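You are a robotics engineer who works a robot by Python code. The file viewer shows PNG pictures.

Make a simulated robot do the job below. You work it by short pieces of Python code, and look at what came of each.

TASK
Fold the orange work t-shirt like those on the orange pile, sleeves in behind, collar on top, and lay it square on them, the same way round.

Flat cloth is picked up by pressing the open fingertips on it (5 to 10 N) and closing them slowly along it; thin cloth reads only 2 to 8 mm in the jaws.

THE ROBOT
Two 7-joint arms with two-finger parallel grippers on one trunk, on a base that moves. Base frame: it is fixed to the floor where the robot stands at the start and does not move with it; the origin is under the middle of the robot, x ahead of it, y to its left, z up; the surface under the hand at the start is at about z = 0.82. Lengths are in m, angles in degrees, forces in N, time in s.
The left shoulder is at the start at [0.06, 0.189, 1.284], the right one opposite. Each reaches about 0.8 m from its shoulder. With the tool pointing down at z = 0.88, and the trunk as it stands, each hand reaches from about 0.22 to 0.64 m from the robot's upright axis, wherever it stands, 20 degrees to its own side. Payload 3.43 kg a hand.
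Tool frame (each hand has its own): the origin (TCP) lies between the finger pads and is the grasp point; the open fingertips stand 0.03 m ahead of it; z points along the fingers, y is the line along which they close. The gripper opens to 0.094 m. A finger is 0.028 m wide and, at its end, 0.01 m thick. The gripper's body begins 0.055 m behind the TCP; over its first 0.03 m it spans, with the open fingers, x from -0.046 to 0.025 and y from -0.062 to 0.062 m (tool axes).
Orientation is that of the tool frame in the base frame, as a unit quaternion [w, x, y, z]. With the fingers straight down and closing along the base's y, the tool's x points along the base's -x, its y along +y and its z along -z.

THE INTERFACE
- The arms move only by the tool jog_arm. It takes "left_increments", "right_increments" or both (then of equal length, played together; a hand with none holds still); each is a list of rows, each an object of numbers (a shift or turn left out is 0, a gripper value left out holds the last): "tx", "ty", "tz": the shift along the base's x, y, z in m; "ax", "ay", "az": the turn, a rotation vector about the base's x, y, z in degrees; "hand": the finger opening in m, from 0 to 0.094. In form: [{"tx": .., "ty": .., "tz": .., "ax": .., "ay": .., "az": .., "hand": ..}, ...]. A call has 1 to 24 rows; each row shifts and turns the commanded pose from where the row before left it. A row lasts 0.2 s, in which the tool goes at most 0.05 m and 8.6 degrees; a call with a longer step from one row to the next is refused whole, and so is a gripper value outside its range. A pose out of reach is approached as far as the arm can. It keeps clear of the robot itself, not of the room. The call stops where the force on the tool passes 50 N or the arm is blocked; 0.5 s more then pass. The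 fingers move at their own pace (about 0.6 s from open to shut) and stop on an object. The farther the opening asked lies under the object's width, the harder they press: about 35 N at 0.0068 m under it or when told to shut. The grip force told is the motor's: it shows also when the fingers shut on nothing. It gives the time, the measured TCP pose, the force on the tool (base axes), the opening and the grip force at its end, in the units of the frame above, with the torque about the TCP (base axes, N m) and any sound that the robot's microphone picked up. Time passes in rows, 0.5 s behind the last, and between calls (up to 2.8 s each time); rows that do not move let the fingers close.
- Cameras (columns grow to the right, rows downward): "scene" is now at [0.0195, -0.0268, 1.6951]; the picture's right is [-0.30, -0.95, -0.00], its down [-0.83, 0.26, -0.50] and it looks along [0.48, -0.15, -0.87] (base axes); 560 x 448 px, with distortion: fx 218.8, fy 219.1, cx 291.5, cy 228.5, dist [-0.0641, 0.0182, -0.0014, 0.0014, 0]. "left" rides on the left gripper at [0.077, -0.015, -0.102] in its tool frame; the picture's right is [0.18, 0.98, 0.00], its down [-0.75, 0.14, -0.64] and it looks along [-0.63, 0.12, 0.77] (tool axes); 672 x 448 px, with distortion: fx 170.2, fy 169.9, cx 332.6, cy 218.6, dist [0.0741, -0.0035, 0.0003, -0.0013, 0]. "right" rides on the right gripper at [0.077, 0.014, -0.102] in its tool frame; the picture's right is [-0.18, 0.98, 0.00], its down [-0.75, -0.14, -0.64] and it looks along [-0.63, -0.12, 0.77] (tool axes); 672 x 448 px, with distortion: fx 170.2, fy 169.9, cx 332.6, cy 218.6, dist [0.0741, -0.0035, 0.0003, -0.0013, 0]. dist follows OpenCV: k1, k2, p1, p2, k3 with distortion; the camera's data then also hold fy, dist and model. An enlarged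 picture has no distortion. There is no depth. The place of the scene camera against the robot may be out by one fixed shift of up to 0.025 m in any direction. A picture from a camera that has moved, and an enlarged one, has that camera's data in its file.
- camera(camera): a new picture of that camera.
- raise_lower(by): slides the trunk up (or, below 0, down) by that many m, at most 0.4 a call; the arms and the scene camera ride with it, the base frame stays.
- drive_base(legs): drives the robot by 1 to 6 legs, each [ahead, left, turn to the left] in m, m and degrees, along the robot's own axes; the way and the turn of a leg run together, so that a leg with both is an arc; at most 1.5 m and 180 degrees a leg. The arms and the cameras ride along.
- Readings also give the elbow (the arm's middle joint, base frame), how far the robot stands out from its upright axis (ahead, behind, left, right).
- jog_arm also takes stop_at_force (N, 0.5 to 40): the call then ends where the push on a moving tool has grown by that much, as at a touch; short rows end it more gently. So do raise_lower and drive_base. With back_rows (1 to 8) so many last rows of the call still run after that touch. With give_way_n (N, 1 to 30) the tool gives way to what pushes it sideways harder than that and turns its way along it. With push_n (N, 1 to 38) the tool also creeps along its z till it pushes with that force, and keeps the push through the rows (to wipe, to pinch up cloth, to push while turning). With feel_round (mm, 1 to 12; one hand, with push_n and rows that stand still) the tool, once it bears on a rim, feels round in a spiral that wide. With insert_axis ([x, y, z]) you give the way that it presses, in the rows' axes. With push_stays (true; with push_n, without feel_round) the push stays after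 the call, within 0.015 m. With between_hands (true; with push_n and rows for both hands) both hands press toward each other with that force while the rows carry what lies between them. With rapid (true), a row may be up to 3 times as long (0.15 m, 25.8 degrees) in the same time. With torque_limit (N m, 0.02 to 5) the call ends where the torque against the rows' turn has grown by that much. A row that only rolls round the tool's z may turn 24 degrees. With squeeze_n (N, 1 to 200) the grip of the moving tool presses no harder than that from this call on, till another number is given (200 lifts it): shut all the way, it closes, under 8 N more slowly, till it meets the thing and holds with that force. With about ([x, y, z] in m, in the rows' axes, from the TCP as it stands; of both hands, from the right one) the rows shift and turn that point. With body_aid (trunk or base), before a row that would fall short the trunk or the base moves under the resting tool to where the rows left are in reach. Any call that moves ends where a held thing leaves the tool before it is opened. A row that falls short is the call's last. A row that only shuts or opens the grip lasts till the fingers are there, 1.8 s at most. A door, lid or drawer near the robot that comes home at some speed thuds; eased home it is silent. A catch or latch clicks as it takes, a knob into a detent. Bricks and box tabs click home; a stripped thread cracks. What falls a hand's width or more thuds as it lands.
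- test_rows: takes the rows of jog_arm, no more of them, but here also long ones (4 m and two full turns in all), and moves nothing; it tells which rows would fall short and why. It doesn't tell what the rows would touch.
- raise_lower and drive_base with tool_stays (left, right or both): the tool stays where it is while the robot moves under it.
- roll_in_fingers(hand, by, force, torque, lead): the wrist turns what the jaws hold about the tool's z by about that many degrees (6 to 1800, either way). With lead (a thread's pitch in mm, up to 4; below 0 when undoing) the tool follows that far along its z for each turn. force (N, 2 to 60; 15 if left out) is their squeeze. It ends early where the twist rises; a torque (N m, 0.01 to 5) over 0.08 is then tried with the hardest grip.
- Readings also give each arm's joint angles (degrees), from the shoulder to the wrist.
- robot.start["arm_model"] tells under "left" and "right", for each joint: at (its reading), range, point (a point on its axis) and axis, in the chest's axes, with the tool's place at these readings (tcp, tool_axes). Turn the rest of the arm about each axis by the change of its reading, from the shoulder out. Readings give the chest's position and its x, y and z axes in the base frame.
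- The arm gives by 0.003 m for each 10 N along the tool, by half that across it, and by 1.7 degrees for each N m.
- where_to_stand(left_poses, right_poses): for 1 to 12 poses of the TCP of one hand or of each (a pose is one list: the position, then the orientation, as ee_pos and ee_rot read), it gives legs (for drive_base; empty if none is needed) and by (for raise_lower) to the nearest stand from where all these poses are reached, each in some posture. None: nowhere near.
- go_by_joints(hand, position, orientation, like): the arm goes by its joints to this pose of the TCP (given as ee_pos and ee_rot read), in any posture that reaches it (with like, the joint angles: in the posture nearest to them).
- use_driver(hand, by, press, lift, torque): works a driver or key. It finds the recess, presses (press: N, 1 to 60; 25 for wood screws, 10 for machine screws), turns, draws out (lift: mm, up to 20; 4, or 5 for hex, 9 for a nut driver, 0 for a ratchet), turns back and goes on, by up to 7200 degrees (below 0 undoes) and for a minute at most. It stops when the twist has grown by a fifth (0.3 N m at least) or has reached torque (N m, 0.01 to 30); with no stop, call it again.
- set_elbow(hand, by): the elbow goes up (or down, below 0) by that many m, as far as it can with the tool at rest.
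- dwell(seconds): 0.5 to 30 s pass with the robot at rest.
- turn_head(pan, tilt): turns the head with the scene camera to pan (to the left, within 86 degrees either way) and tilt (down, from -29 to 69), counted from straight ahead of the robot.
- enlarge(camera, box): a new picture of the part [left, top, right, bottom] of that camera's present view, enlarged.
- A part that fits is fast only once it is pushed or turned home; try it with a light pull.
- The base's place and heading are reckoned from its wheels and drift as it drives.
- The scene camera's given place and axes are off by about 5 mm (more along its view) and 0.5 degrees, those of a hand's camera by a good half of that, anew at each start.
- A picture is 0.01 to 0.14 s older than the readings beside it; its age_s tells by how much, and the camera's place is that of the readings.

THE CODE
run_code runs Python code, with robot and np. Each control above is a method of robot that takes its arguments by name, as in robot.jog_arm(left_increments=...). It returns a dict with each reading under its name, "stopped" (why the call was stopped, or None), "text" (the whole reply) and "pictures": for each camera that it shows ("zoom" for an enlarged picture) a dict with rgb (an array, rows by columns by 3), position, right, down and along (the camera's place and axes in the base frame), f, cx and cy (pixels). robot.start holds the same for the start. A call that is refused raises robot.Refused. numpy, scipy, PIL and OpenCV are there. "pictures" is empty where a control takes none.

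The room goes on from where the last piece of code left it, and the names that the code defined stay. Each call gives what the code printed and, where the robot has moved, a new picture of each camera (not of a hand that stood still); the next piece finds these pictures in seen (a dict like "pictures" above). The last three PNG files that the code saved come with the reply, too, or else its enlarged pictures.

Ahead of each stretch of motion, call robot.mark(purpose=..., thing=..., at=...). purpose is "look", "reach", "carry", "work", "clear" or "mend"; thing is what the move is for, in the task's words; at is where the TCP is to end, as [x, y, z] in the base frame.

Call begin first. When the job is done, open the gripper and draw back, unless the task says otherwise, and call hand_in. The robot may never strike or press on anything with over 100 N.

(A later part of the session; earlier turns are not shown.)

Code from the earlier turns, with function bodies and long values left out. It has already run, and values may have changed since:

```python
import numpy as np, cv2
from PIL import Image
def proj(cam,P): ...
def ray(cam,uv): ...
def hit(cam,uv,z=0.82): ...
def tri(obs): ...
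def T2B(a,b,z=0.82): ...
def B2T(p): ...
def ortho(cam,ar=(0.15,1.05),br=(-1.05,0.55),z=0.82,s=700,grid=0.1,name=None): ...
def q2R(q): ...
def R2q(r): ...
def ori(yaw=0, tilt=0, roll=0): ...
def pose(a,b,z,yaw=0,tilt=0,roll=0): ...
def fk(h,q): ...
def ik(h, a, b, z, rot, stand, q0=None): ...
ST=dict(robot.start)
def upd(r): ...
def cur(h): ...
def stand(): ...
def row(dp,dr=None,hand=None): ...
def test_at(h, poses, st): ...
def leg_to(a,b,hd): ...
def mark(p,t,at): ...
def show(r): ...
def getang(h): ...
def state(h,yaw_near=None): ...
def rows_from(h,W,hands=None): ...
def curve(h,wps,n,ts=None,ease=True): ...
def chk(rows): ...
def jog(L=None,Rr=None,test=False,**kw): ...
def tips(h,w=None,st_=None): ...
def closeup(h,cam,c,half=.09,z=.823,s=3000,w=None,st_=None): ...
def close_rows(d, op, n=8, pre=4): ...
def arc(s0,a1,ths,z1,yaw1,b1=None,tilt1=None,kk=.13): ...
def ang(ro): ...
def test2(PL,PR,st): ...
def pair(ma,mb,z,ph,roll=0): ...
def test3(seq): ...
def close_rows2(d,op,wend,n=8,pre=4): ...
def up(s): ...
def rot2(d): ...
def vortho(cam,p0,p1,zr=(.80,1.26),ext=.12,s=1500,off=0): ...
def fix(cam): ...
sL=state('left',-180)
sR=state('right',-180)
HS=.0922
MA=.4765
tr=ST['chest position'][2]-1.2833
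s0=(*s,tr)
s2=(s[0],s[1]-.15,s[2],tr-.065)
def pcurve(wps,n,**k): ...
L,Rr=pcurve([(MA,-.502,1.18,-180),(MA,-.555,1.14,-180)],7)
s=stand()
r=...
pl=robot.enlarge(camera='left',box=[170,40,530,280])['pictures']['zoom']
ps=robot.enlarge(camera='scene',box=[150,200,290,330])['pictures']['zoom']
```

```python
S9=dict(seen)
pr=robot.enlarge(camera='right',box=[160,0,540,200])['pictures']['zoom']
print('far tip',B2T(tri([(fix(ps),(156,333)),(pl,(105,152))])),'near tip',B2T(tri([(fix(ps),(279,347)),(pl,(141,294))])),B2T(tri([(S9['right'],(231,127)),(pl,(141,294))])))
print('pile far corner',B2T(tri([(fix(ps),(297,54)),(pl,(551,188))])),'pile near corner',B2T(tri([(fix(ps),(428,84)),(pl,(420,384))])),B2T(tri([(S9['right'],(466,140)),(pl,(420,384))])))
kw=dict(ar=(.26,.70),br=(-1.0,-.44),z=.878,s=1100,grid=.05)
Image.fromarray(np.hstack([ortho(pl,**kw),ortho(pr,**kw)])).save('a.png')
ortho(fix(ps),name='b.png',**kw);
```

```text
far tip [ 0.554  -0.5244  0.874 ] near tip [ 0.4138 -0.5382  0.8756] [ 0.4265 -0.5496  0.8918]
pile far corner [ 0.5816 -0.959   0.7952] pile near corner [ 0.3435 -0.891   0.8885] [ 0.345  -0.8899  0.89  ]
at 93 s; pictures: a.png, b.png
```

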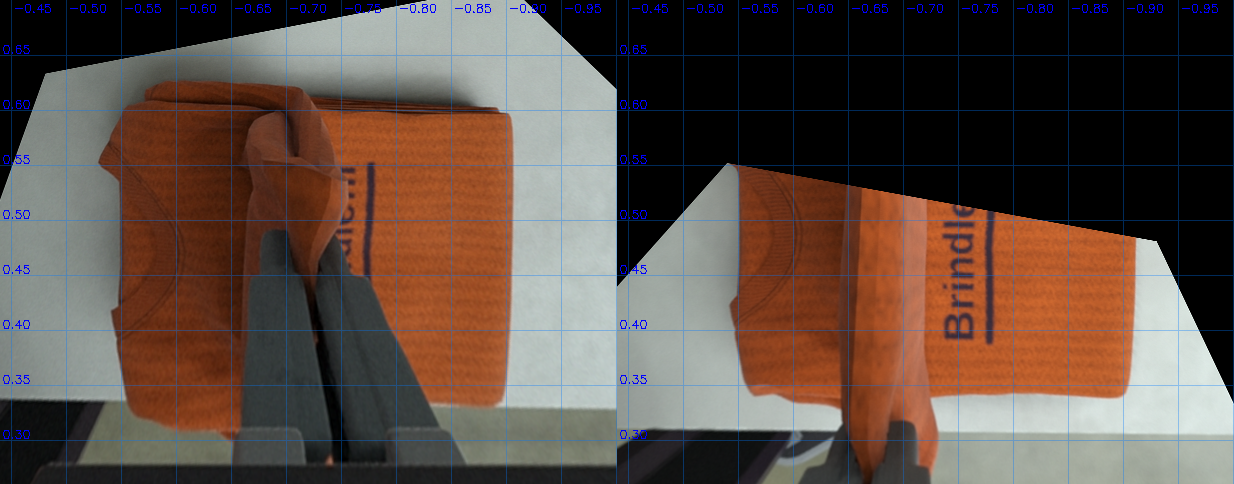

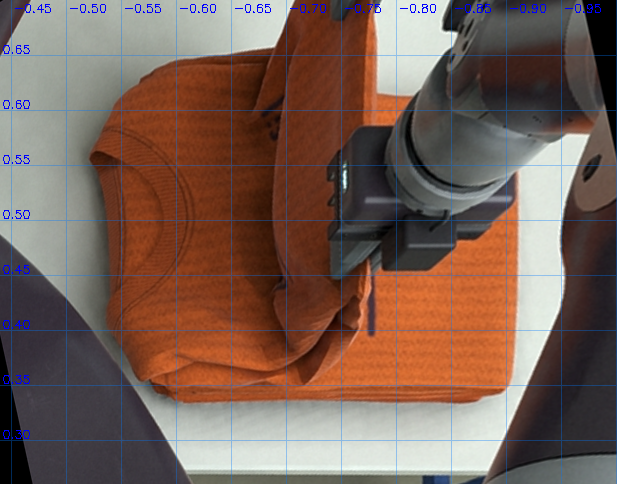

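```python
MA=.471
L,Rr=pcurve([(.474,-.775,1.005,-180),(MA,-.845,.945,-180)],9)
t=robot.test_rows(left_increments=L,right_increments=Rr)['text'];print(t,chk(L))
if t.startswith('every'):
    r=jog(L,Rr)
    pl=robot.enlarge(camera='left',box=[90,30,480,290])['pictures']['zoom']
    ps=robot.enlarge(camera='scene',box=[150,190,300,320])['pictures']['zoom']
    pr=robot.enlarge(camera='right',box=[70,0,470,260])['pictures']['zoom']
    kw=dict(ar=(.26,.70),br=(-1.0,-.44),z=.89,s=1100,grid=.05)
    Image.fromarray(np.hstack([ortho(pl,**kw),ortho(pr,**kw)])).save('a.png')
    ortho(fix(ps),name='b.png',**kw);Image.fromarray(ps['rgb']).save('c.png')
```

```text
every row is in reach (np.float64(0.027), np.float64(0.1))
t 95.7 stopped None
  left [ 0.5628 -0.8469  0.9448] z [-0.  0. -1.] y [ 0.01 -1.   -0.  ] F [-1.2  0.4  0. ] w 0.0079 19.8 [-2.3, 80.3, 14.5, 36.4, 0.1, 48.9, -117.5]
  right [ 0.3777 -0.8456  0.9444] z [-0.  0. -1.] y [ 0. -1. -0.] F [1.5 0.5 0. ] w 0.0079 31.3 [-23.9, 66.4, 22.9, 56.6, 0.1, 34.0, 143.5]
  stand [  0.1159  -0.4125 -60.1   ] chest z 1.3244
at 96 s; pictures: scene, right, left, a.png, b.png, c.png
```

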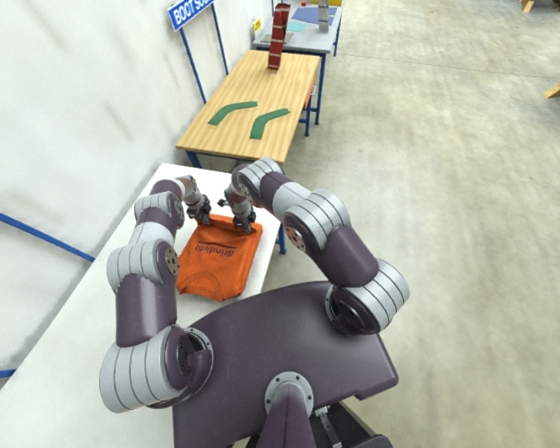

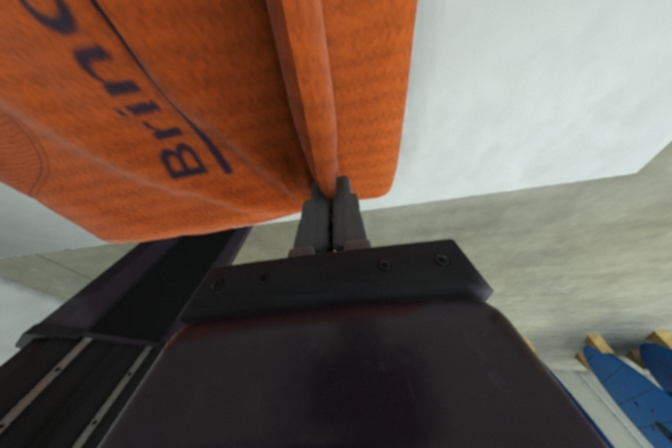

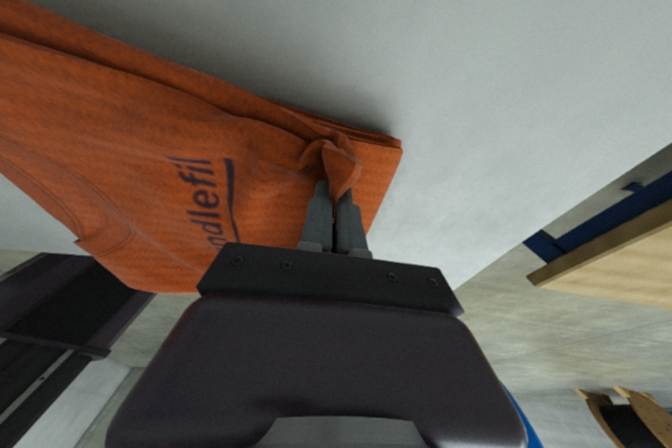

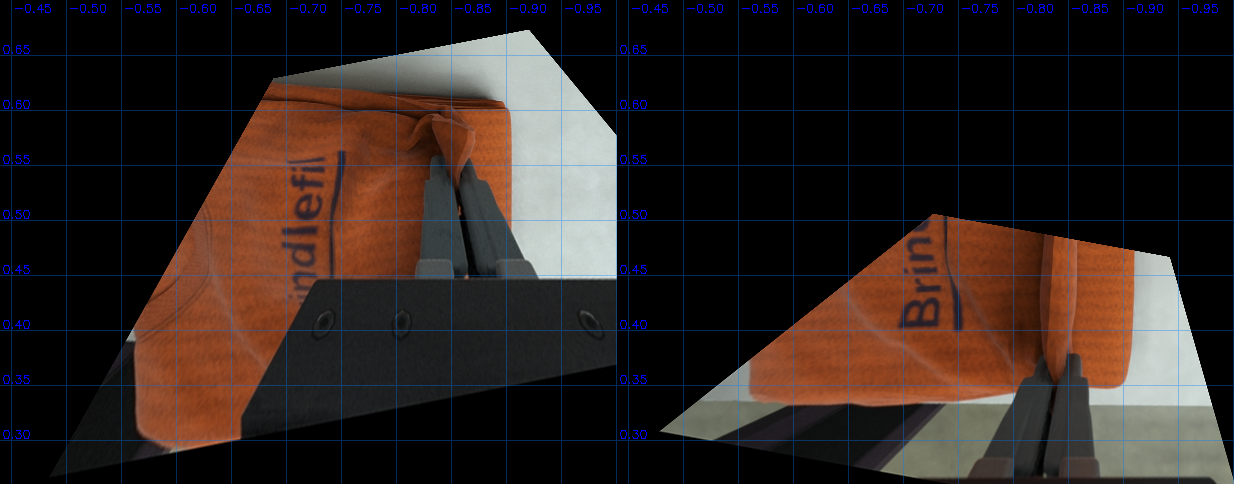

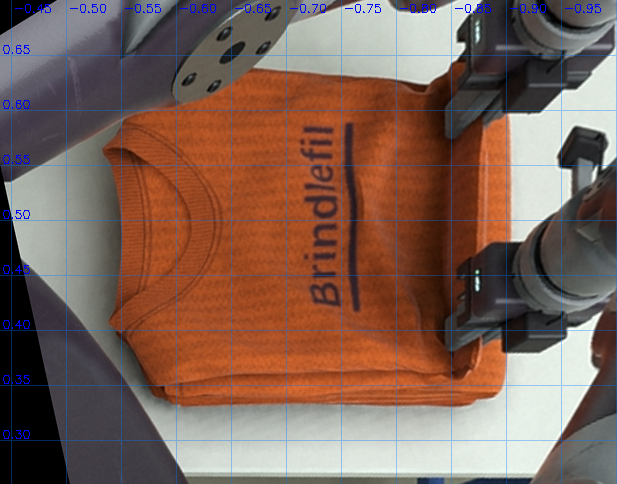

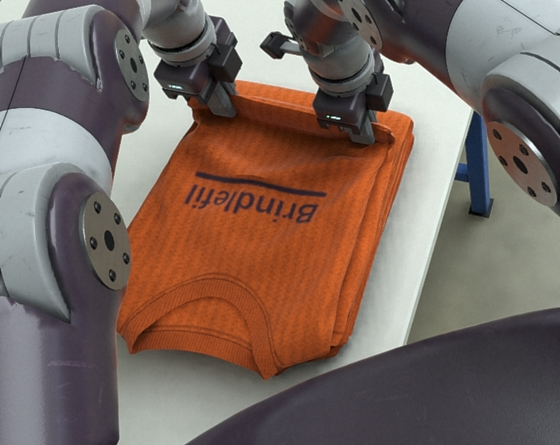

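```python
MA=.468
L,Rr=pcurve([(MA,-.869,.926,-180)],4)
t=robot.test_rows(left_increments=L,right_increments=Rr)['text'];print(t,chk(L))
if t.startswith('every'):
    r=jog(L,Rr)
    ps=robot.enlarge(camera='scene',box=[150,190,300,320])['pictures']['zoom']
    cl=robot.camera(camera='left')['pictures']['left'];cr=robot.camera(camera='right')['pictures']['right']
    kw=dict(ar=(.26,.70),br=(-1.0,-.44),z=.885,s=1100,grid=.05)
    Image.fromarray(np.hstack([ortho(cl,**kw),ortho(cr,**kw)])).save('a.png')
    ortho(fix(ps),name='b.png',**kw);Image.fromarray(ps['rgb']).save('c.png')
```

```text
every row is in reach (np.float64(0.008), np.float64(0.1))
t 97.2 stopped None
  left [ 0.559  -0.8684  0.9268] z [ 0. -0. -1.] y [-0.01 -1.    0.  ] F [-1.   2.1  2.3] w 0.0083 21.4 [-3.8, 95.6, 1.4, 26.9, -0.2, 55.9, -116.6]
  right [ 0.3757 -0.8689  0.9275] z [-0.    0.01 -1.  ] y [ 0.   -1.   -0.01] F [1.4 2.7 3.3] w 0.0079 31.7 [-21.4, 73.0, 19.7, 50.4, 0.5, 37.0, 140.9]
  stand [  0.1159  -0.4125 -60.1   ] chest z 1.3245
at 97 s; pictures: scene, right, left, a.png, b.png, c.png
```

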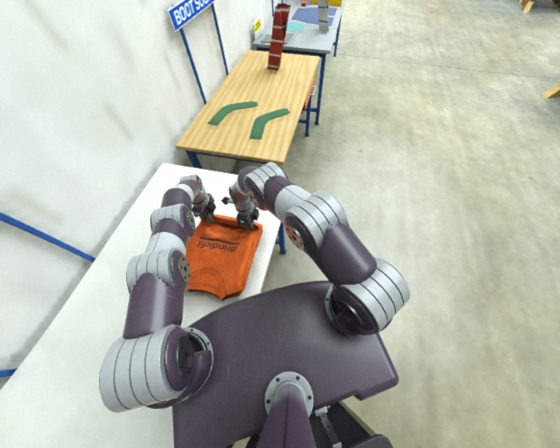

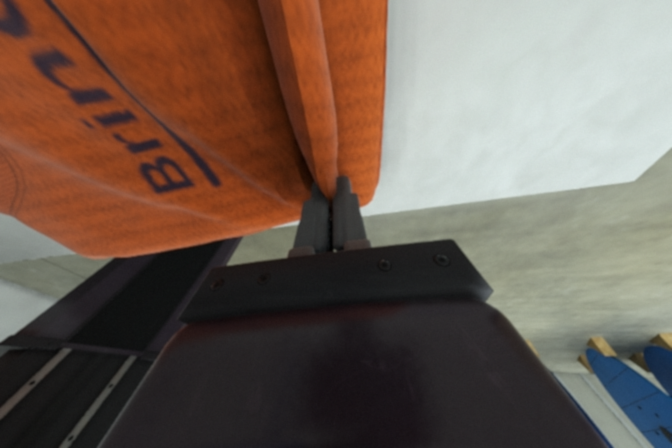

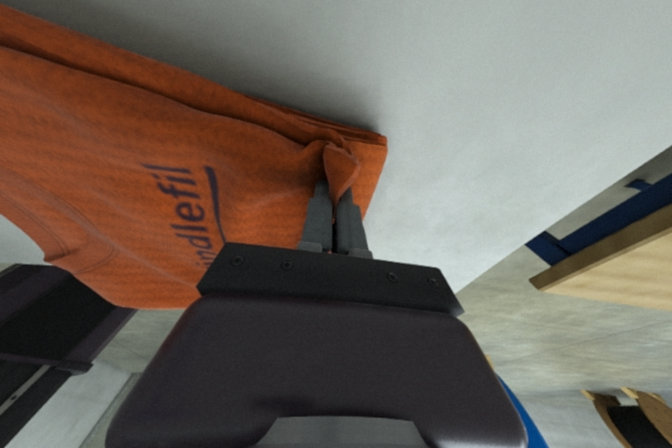

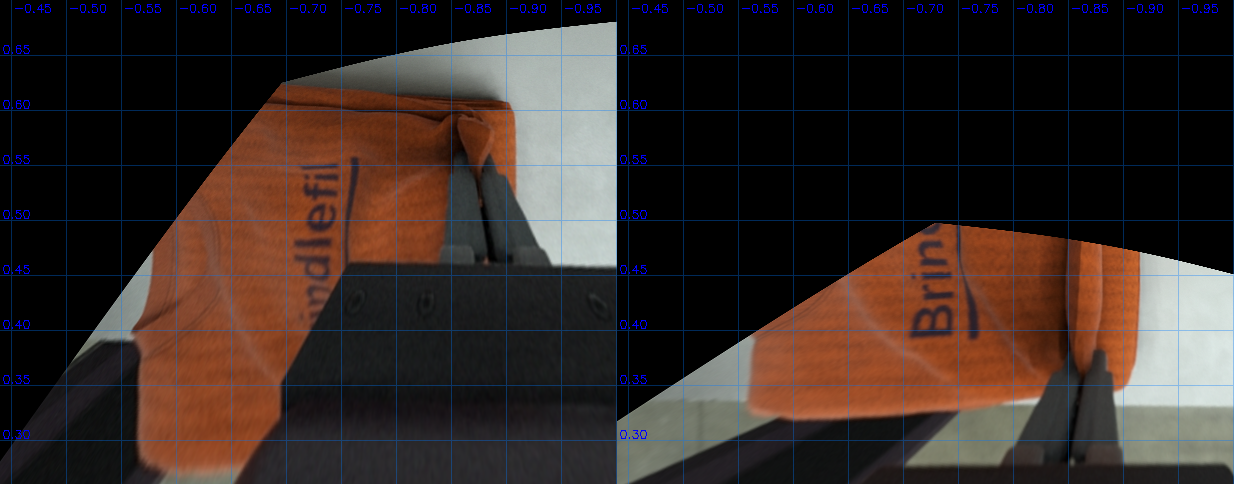

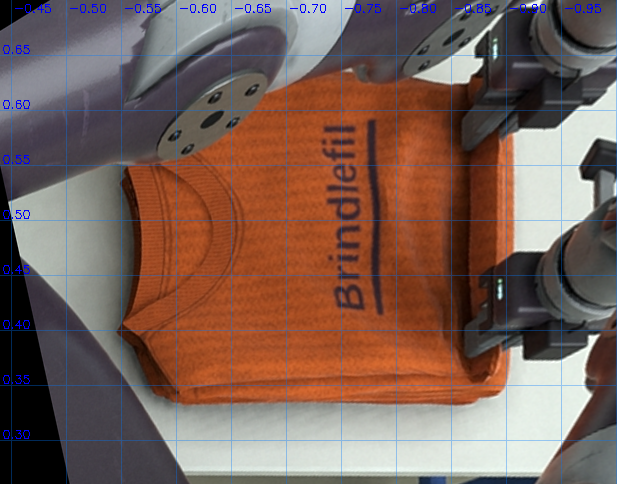

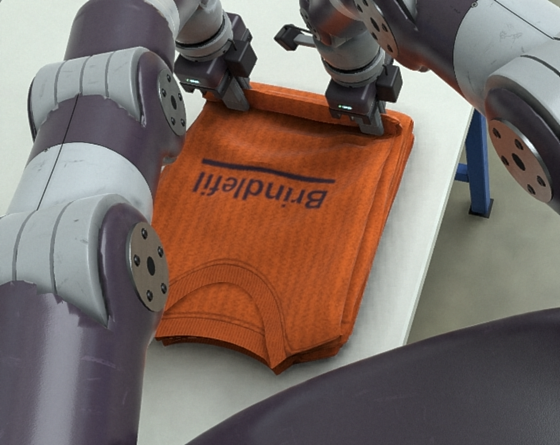

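```python
def rel(a,a2,yaw2): return [(a,-.891,.940,-180,0,-8),(a,-.908,.947,-180,0,-14),(a+(a2-a)*.1,-.905,.99,-180,0,-15),(a2,-.78,1.09,yaw2,0,-6)]
ts=[0,3,5,7.5,15]
WL=curve('left',rel(.559,.66,-170),15,ts=ts,ease=False);WR=curve('right',rel(.376,.26,-170),15,ts=ts,ease=False)
hs=[.025,.043,.06]+[None]*6+[.077,.094]+[None]*4
L=rows_from('left',WL,hs);Rr=rows_from('right',WR,hs);t=robot.test_rows(left_increments=L,right_increments=Rr)['text'];print(t,chk(L),chk(Rr))
if t.startswith('every'):
    mark('clear','folded orange t-shirt on the pile',T2B(*WR[-1,:3]))
    r=jog(L,Rr)
    ps=robot.enlarge(camera='scene',box=[150,195,300,320])['pictures']['zoom']
    ortho(fix(ps),name='b.png',**kw);Image.fromarray(ps['rgb']).resize((1120,int(1120*ps['rgb'].shape[0]/ps['rgb'].shape[1])),Image.BICUBIC).save('c.png')
```

```text
every row is in reach (np.float64(0.034), np.float64(3.5)) (np.float64(0.035), np.float64(3.5))
t 101.2 stopped None
  left [ 0.6609 -0.7801  1.089 ] z [-0.   -0.11 -0.99] y [ 0.18 -0.98  0.11] F [ 0.4 -0.2 -0.1] w 0.0941 0.1 [12.0, 57.6, 7.9, 65.1, 6.0, 44.9, -125.8]
  right [ 0.2607 -0.7806  1.0887] z [-0.   -0.11 -0.99] y [ 0.17 -0.98  0.11] F [-0.2  0.2  0.4] w 0.0941 0.1 [-24.1, 19.1, 38.5, 100.2, -16.2, 19.0, 149.4]
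  stand [  0.1159  -0.4125 -60.1   ] chest z 1.3247
at 101 s; pictures: scene, right, left, b.png, c.png
```

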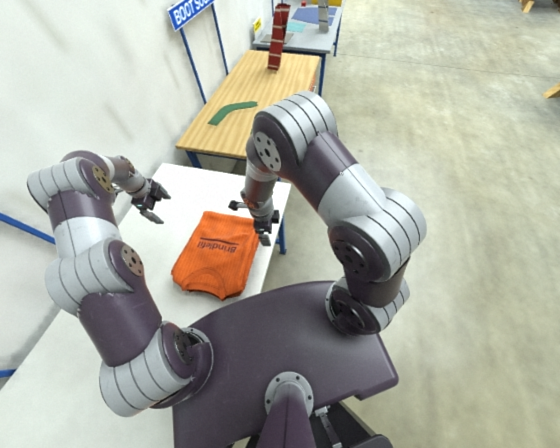

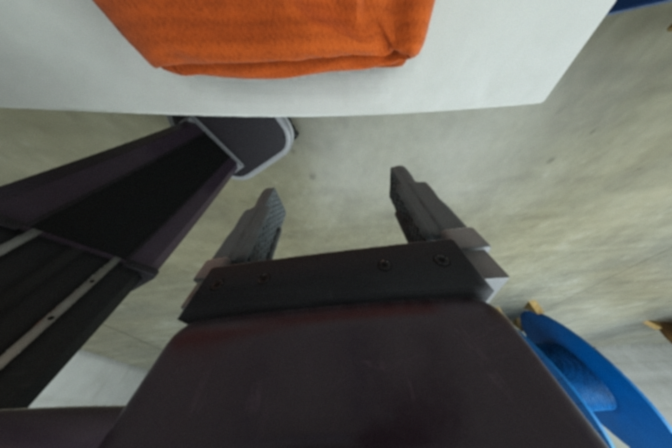

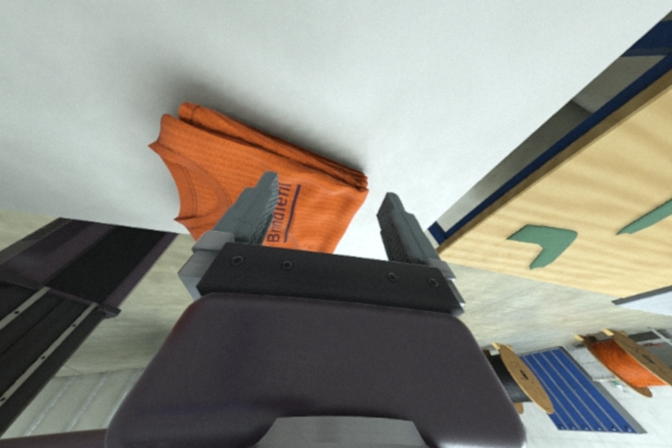

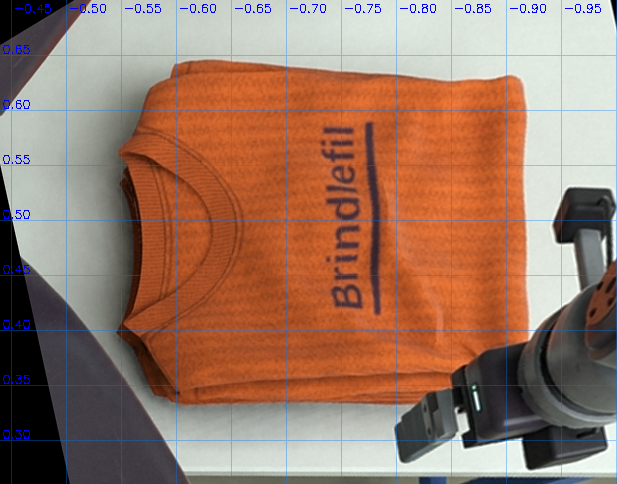

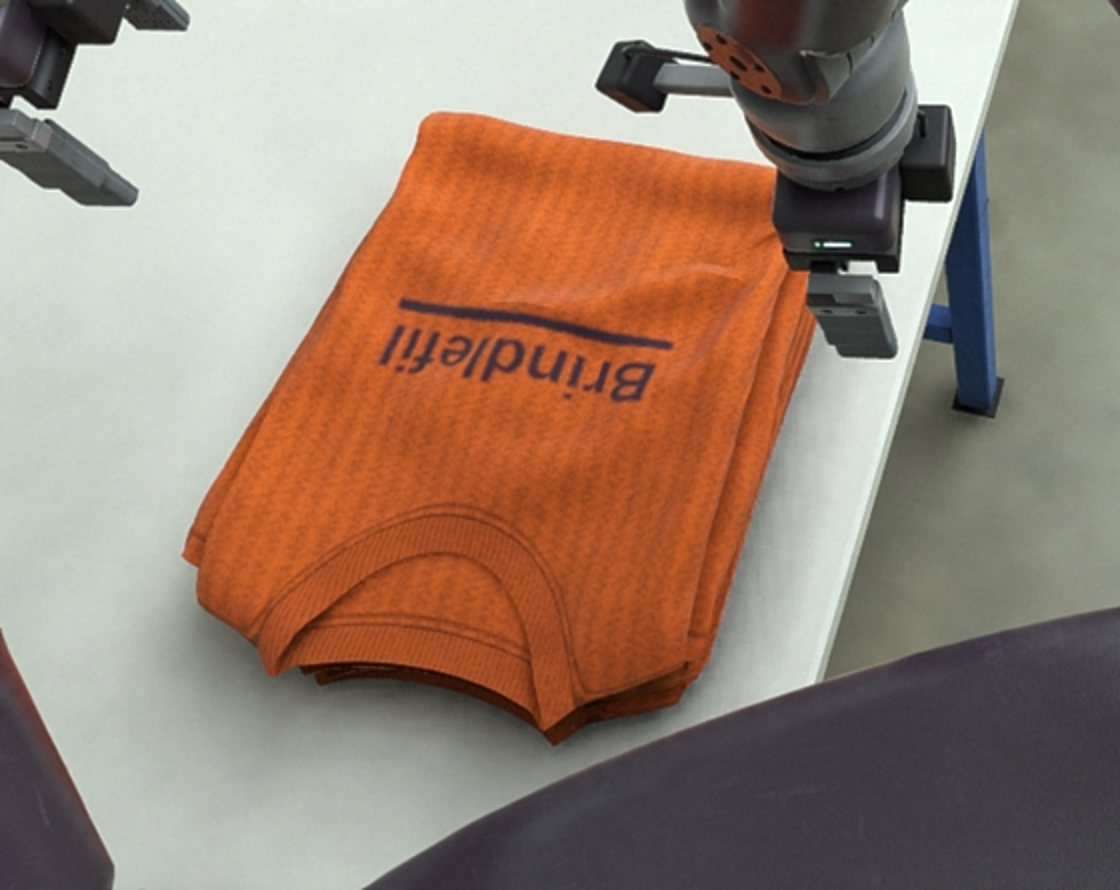

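```python
S10=dict(seen)
fl=robot.enlarge(camera='left',box=[135,85,385,255])['pictures']['zoom']
fr=robot.enlarge(camera='right',box=[80,0,460,130])['pictures']['zoom']
Image.fromarray(fl['rgb']).resize((1344,896),Image.BICUBIC).save('a.png');Image.fromarray(fr['rgb']).resize((1344,896),Image.BICUBIC).save('b.png')
```

```text
at 101 s; pictures: a.png, b.png
```

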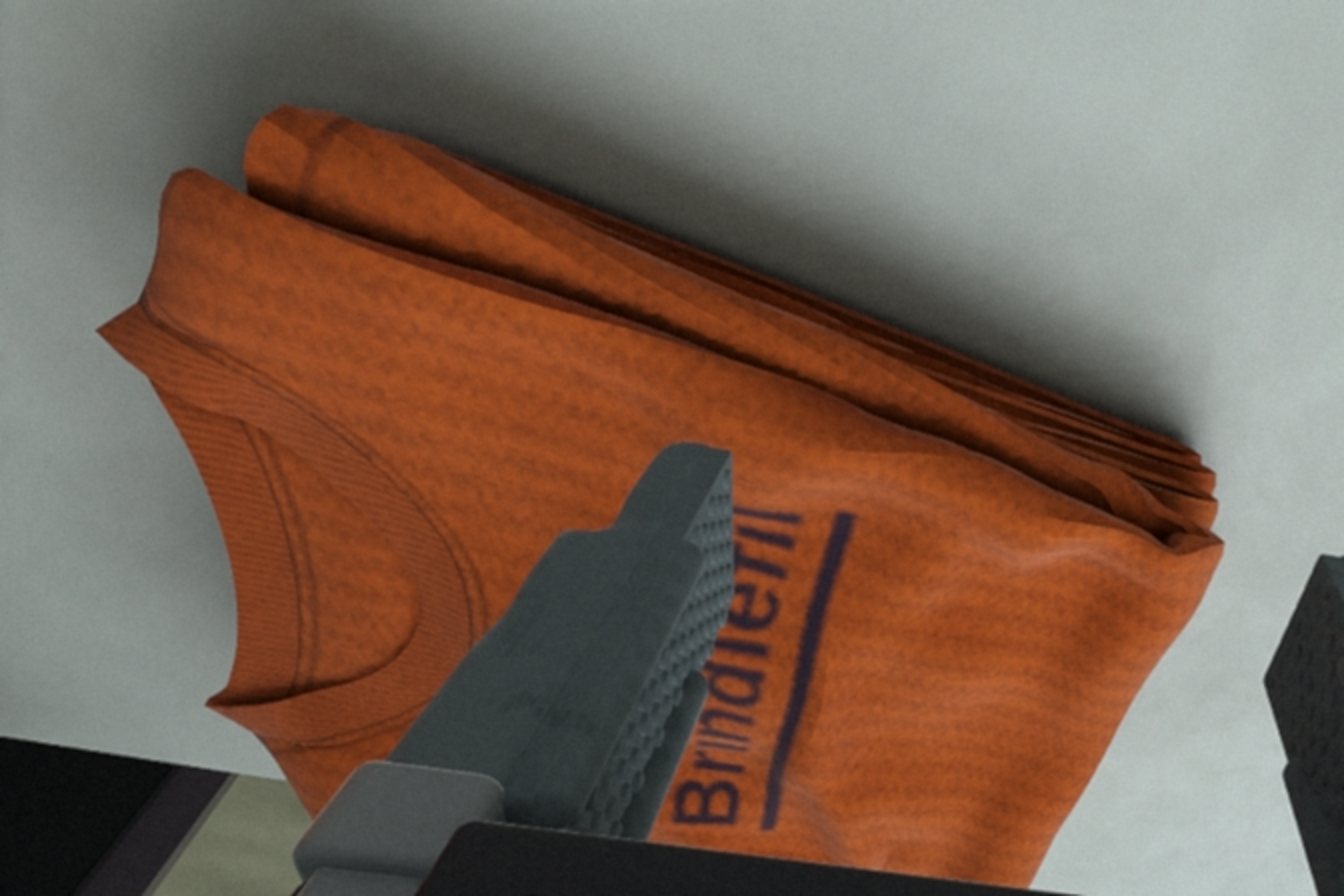

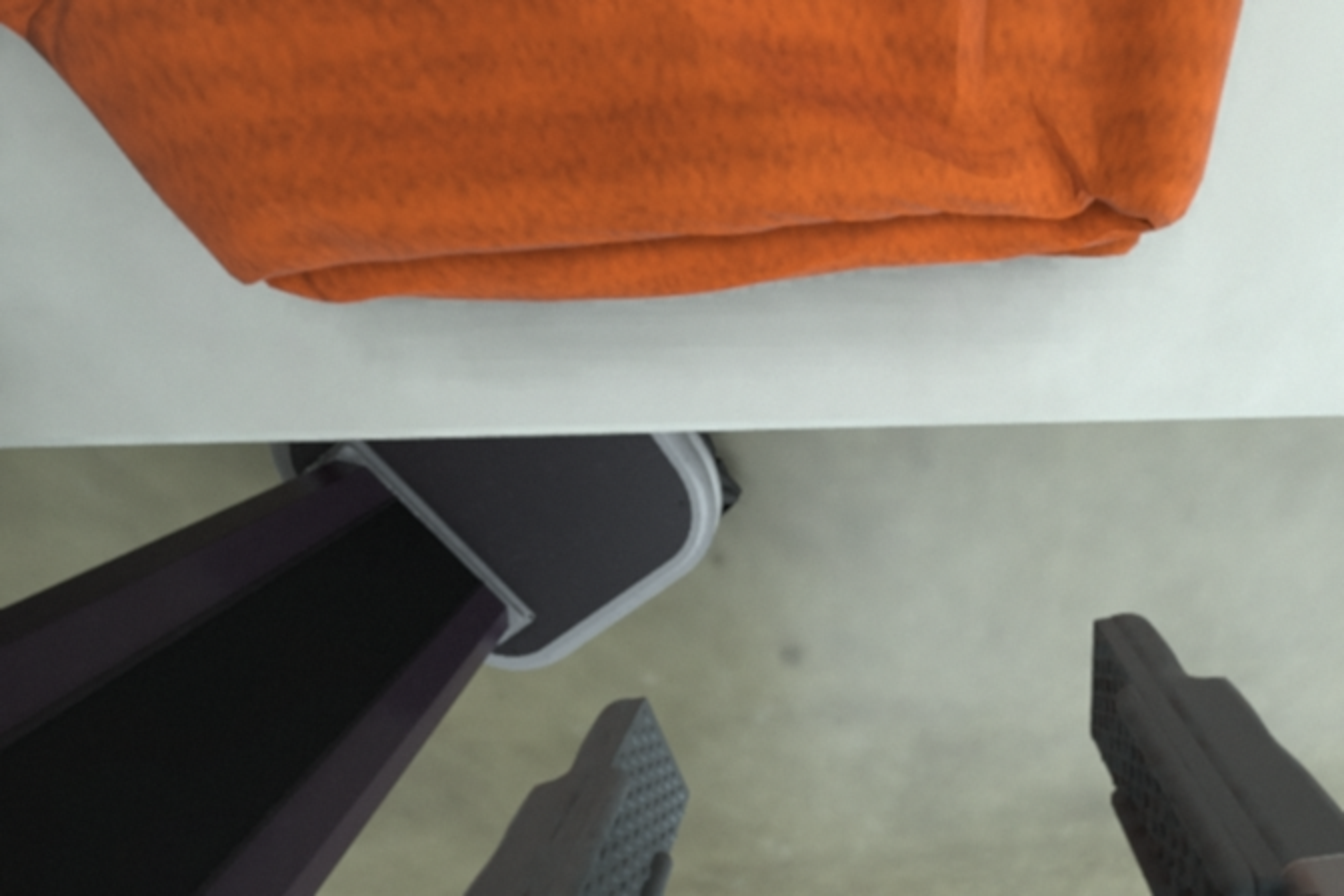

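```python
h=lambda u:np.array(u)/2
P=fix(ps)
for k,a,b in[('far collar tip',(273,677),(97,329)),('near collar tip',(542,730),(206,705)),('far shoulder',(199,600),(172,175)),('far hem corner',(183,555),(272,110)),('far fold corner',(428,117),(1223,543)),('logo line far',(400,303),(845,514)),('logo line near',(672,346),(768,828))]:
    print(k,B2T(tri([(P,h(a)),(fl,h(b))])))
print('near shoulder',B2T(tri([(P,h((687,662))),(fr,h((248,283)))])))
for k,u in[('near fold corner',(1175,220)),('near top edge',(750,232)),('near hem-half edge',(600,300))]: print(k,B2T(hit(fr,h(u),.90)))
print('table edge right cam',B2T(hit(fr,h((600,434)),.82)),'scene',B2T(hit(P,h((900,440)),.82)))
print('pile far corner',B2T(hit(fl,h((1217,503)),.882)),'pile lower collar tips',B2T(hit(P,h((300,672)),.865)),B2T(hit(P,h((555,745)),.865)))
```

```text
far collar tip [ 0.5549 -0.5492  0.8895]
near collar tip [ 0.4031 -0.554   0.8901]
far shoulder [ 0.61   -0.5786  0.896 ]
far hem corner [ 0.6332 -0.6012  0.8921]
far fold corner [ 0.6057 -0.8897  0.9227]
logo line far [ 0.5724 -0.7663  0.9122]
logo line near [ 0.4049 -0.7734  0.9098]
near shoulder [ 0.3378 -0.6012  0.8946]
near fold corner [ 0.348  -0.9071  0.9   ]
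near top edge [ 0.3463 -0.7638  0.9   ]
near hem-half edge [ 0.3298 -0.712   0.9   ]
table edge right cam [ 0.2776 -0.6827  0.82  ] scene [ 0.2741 -0.7776  0.82  ]
pile far corner [ 0.6004 -0.9044  0.882 ] pile lower collar tips [ 0.5572 -0.5551  0.865 ] [ 0.4038 -0.5483  0.865 ]
at 101 s; pictures: none, as the robot has not moved
```

Request:
hand_in()

```text
Handed in.
```

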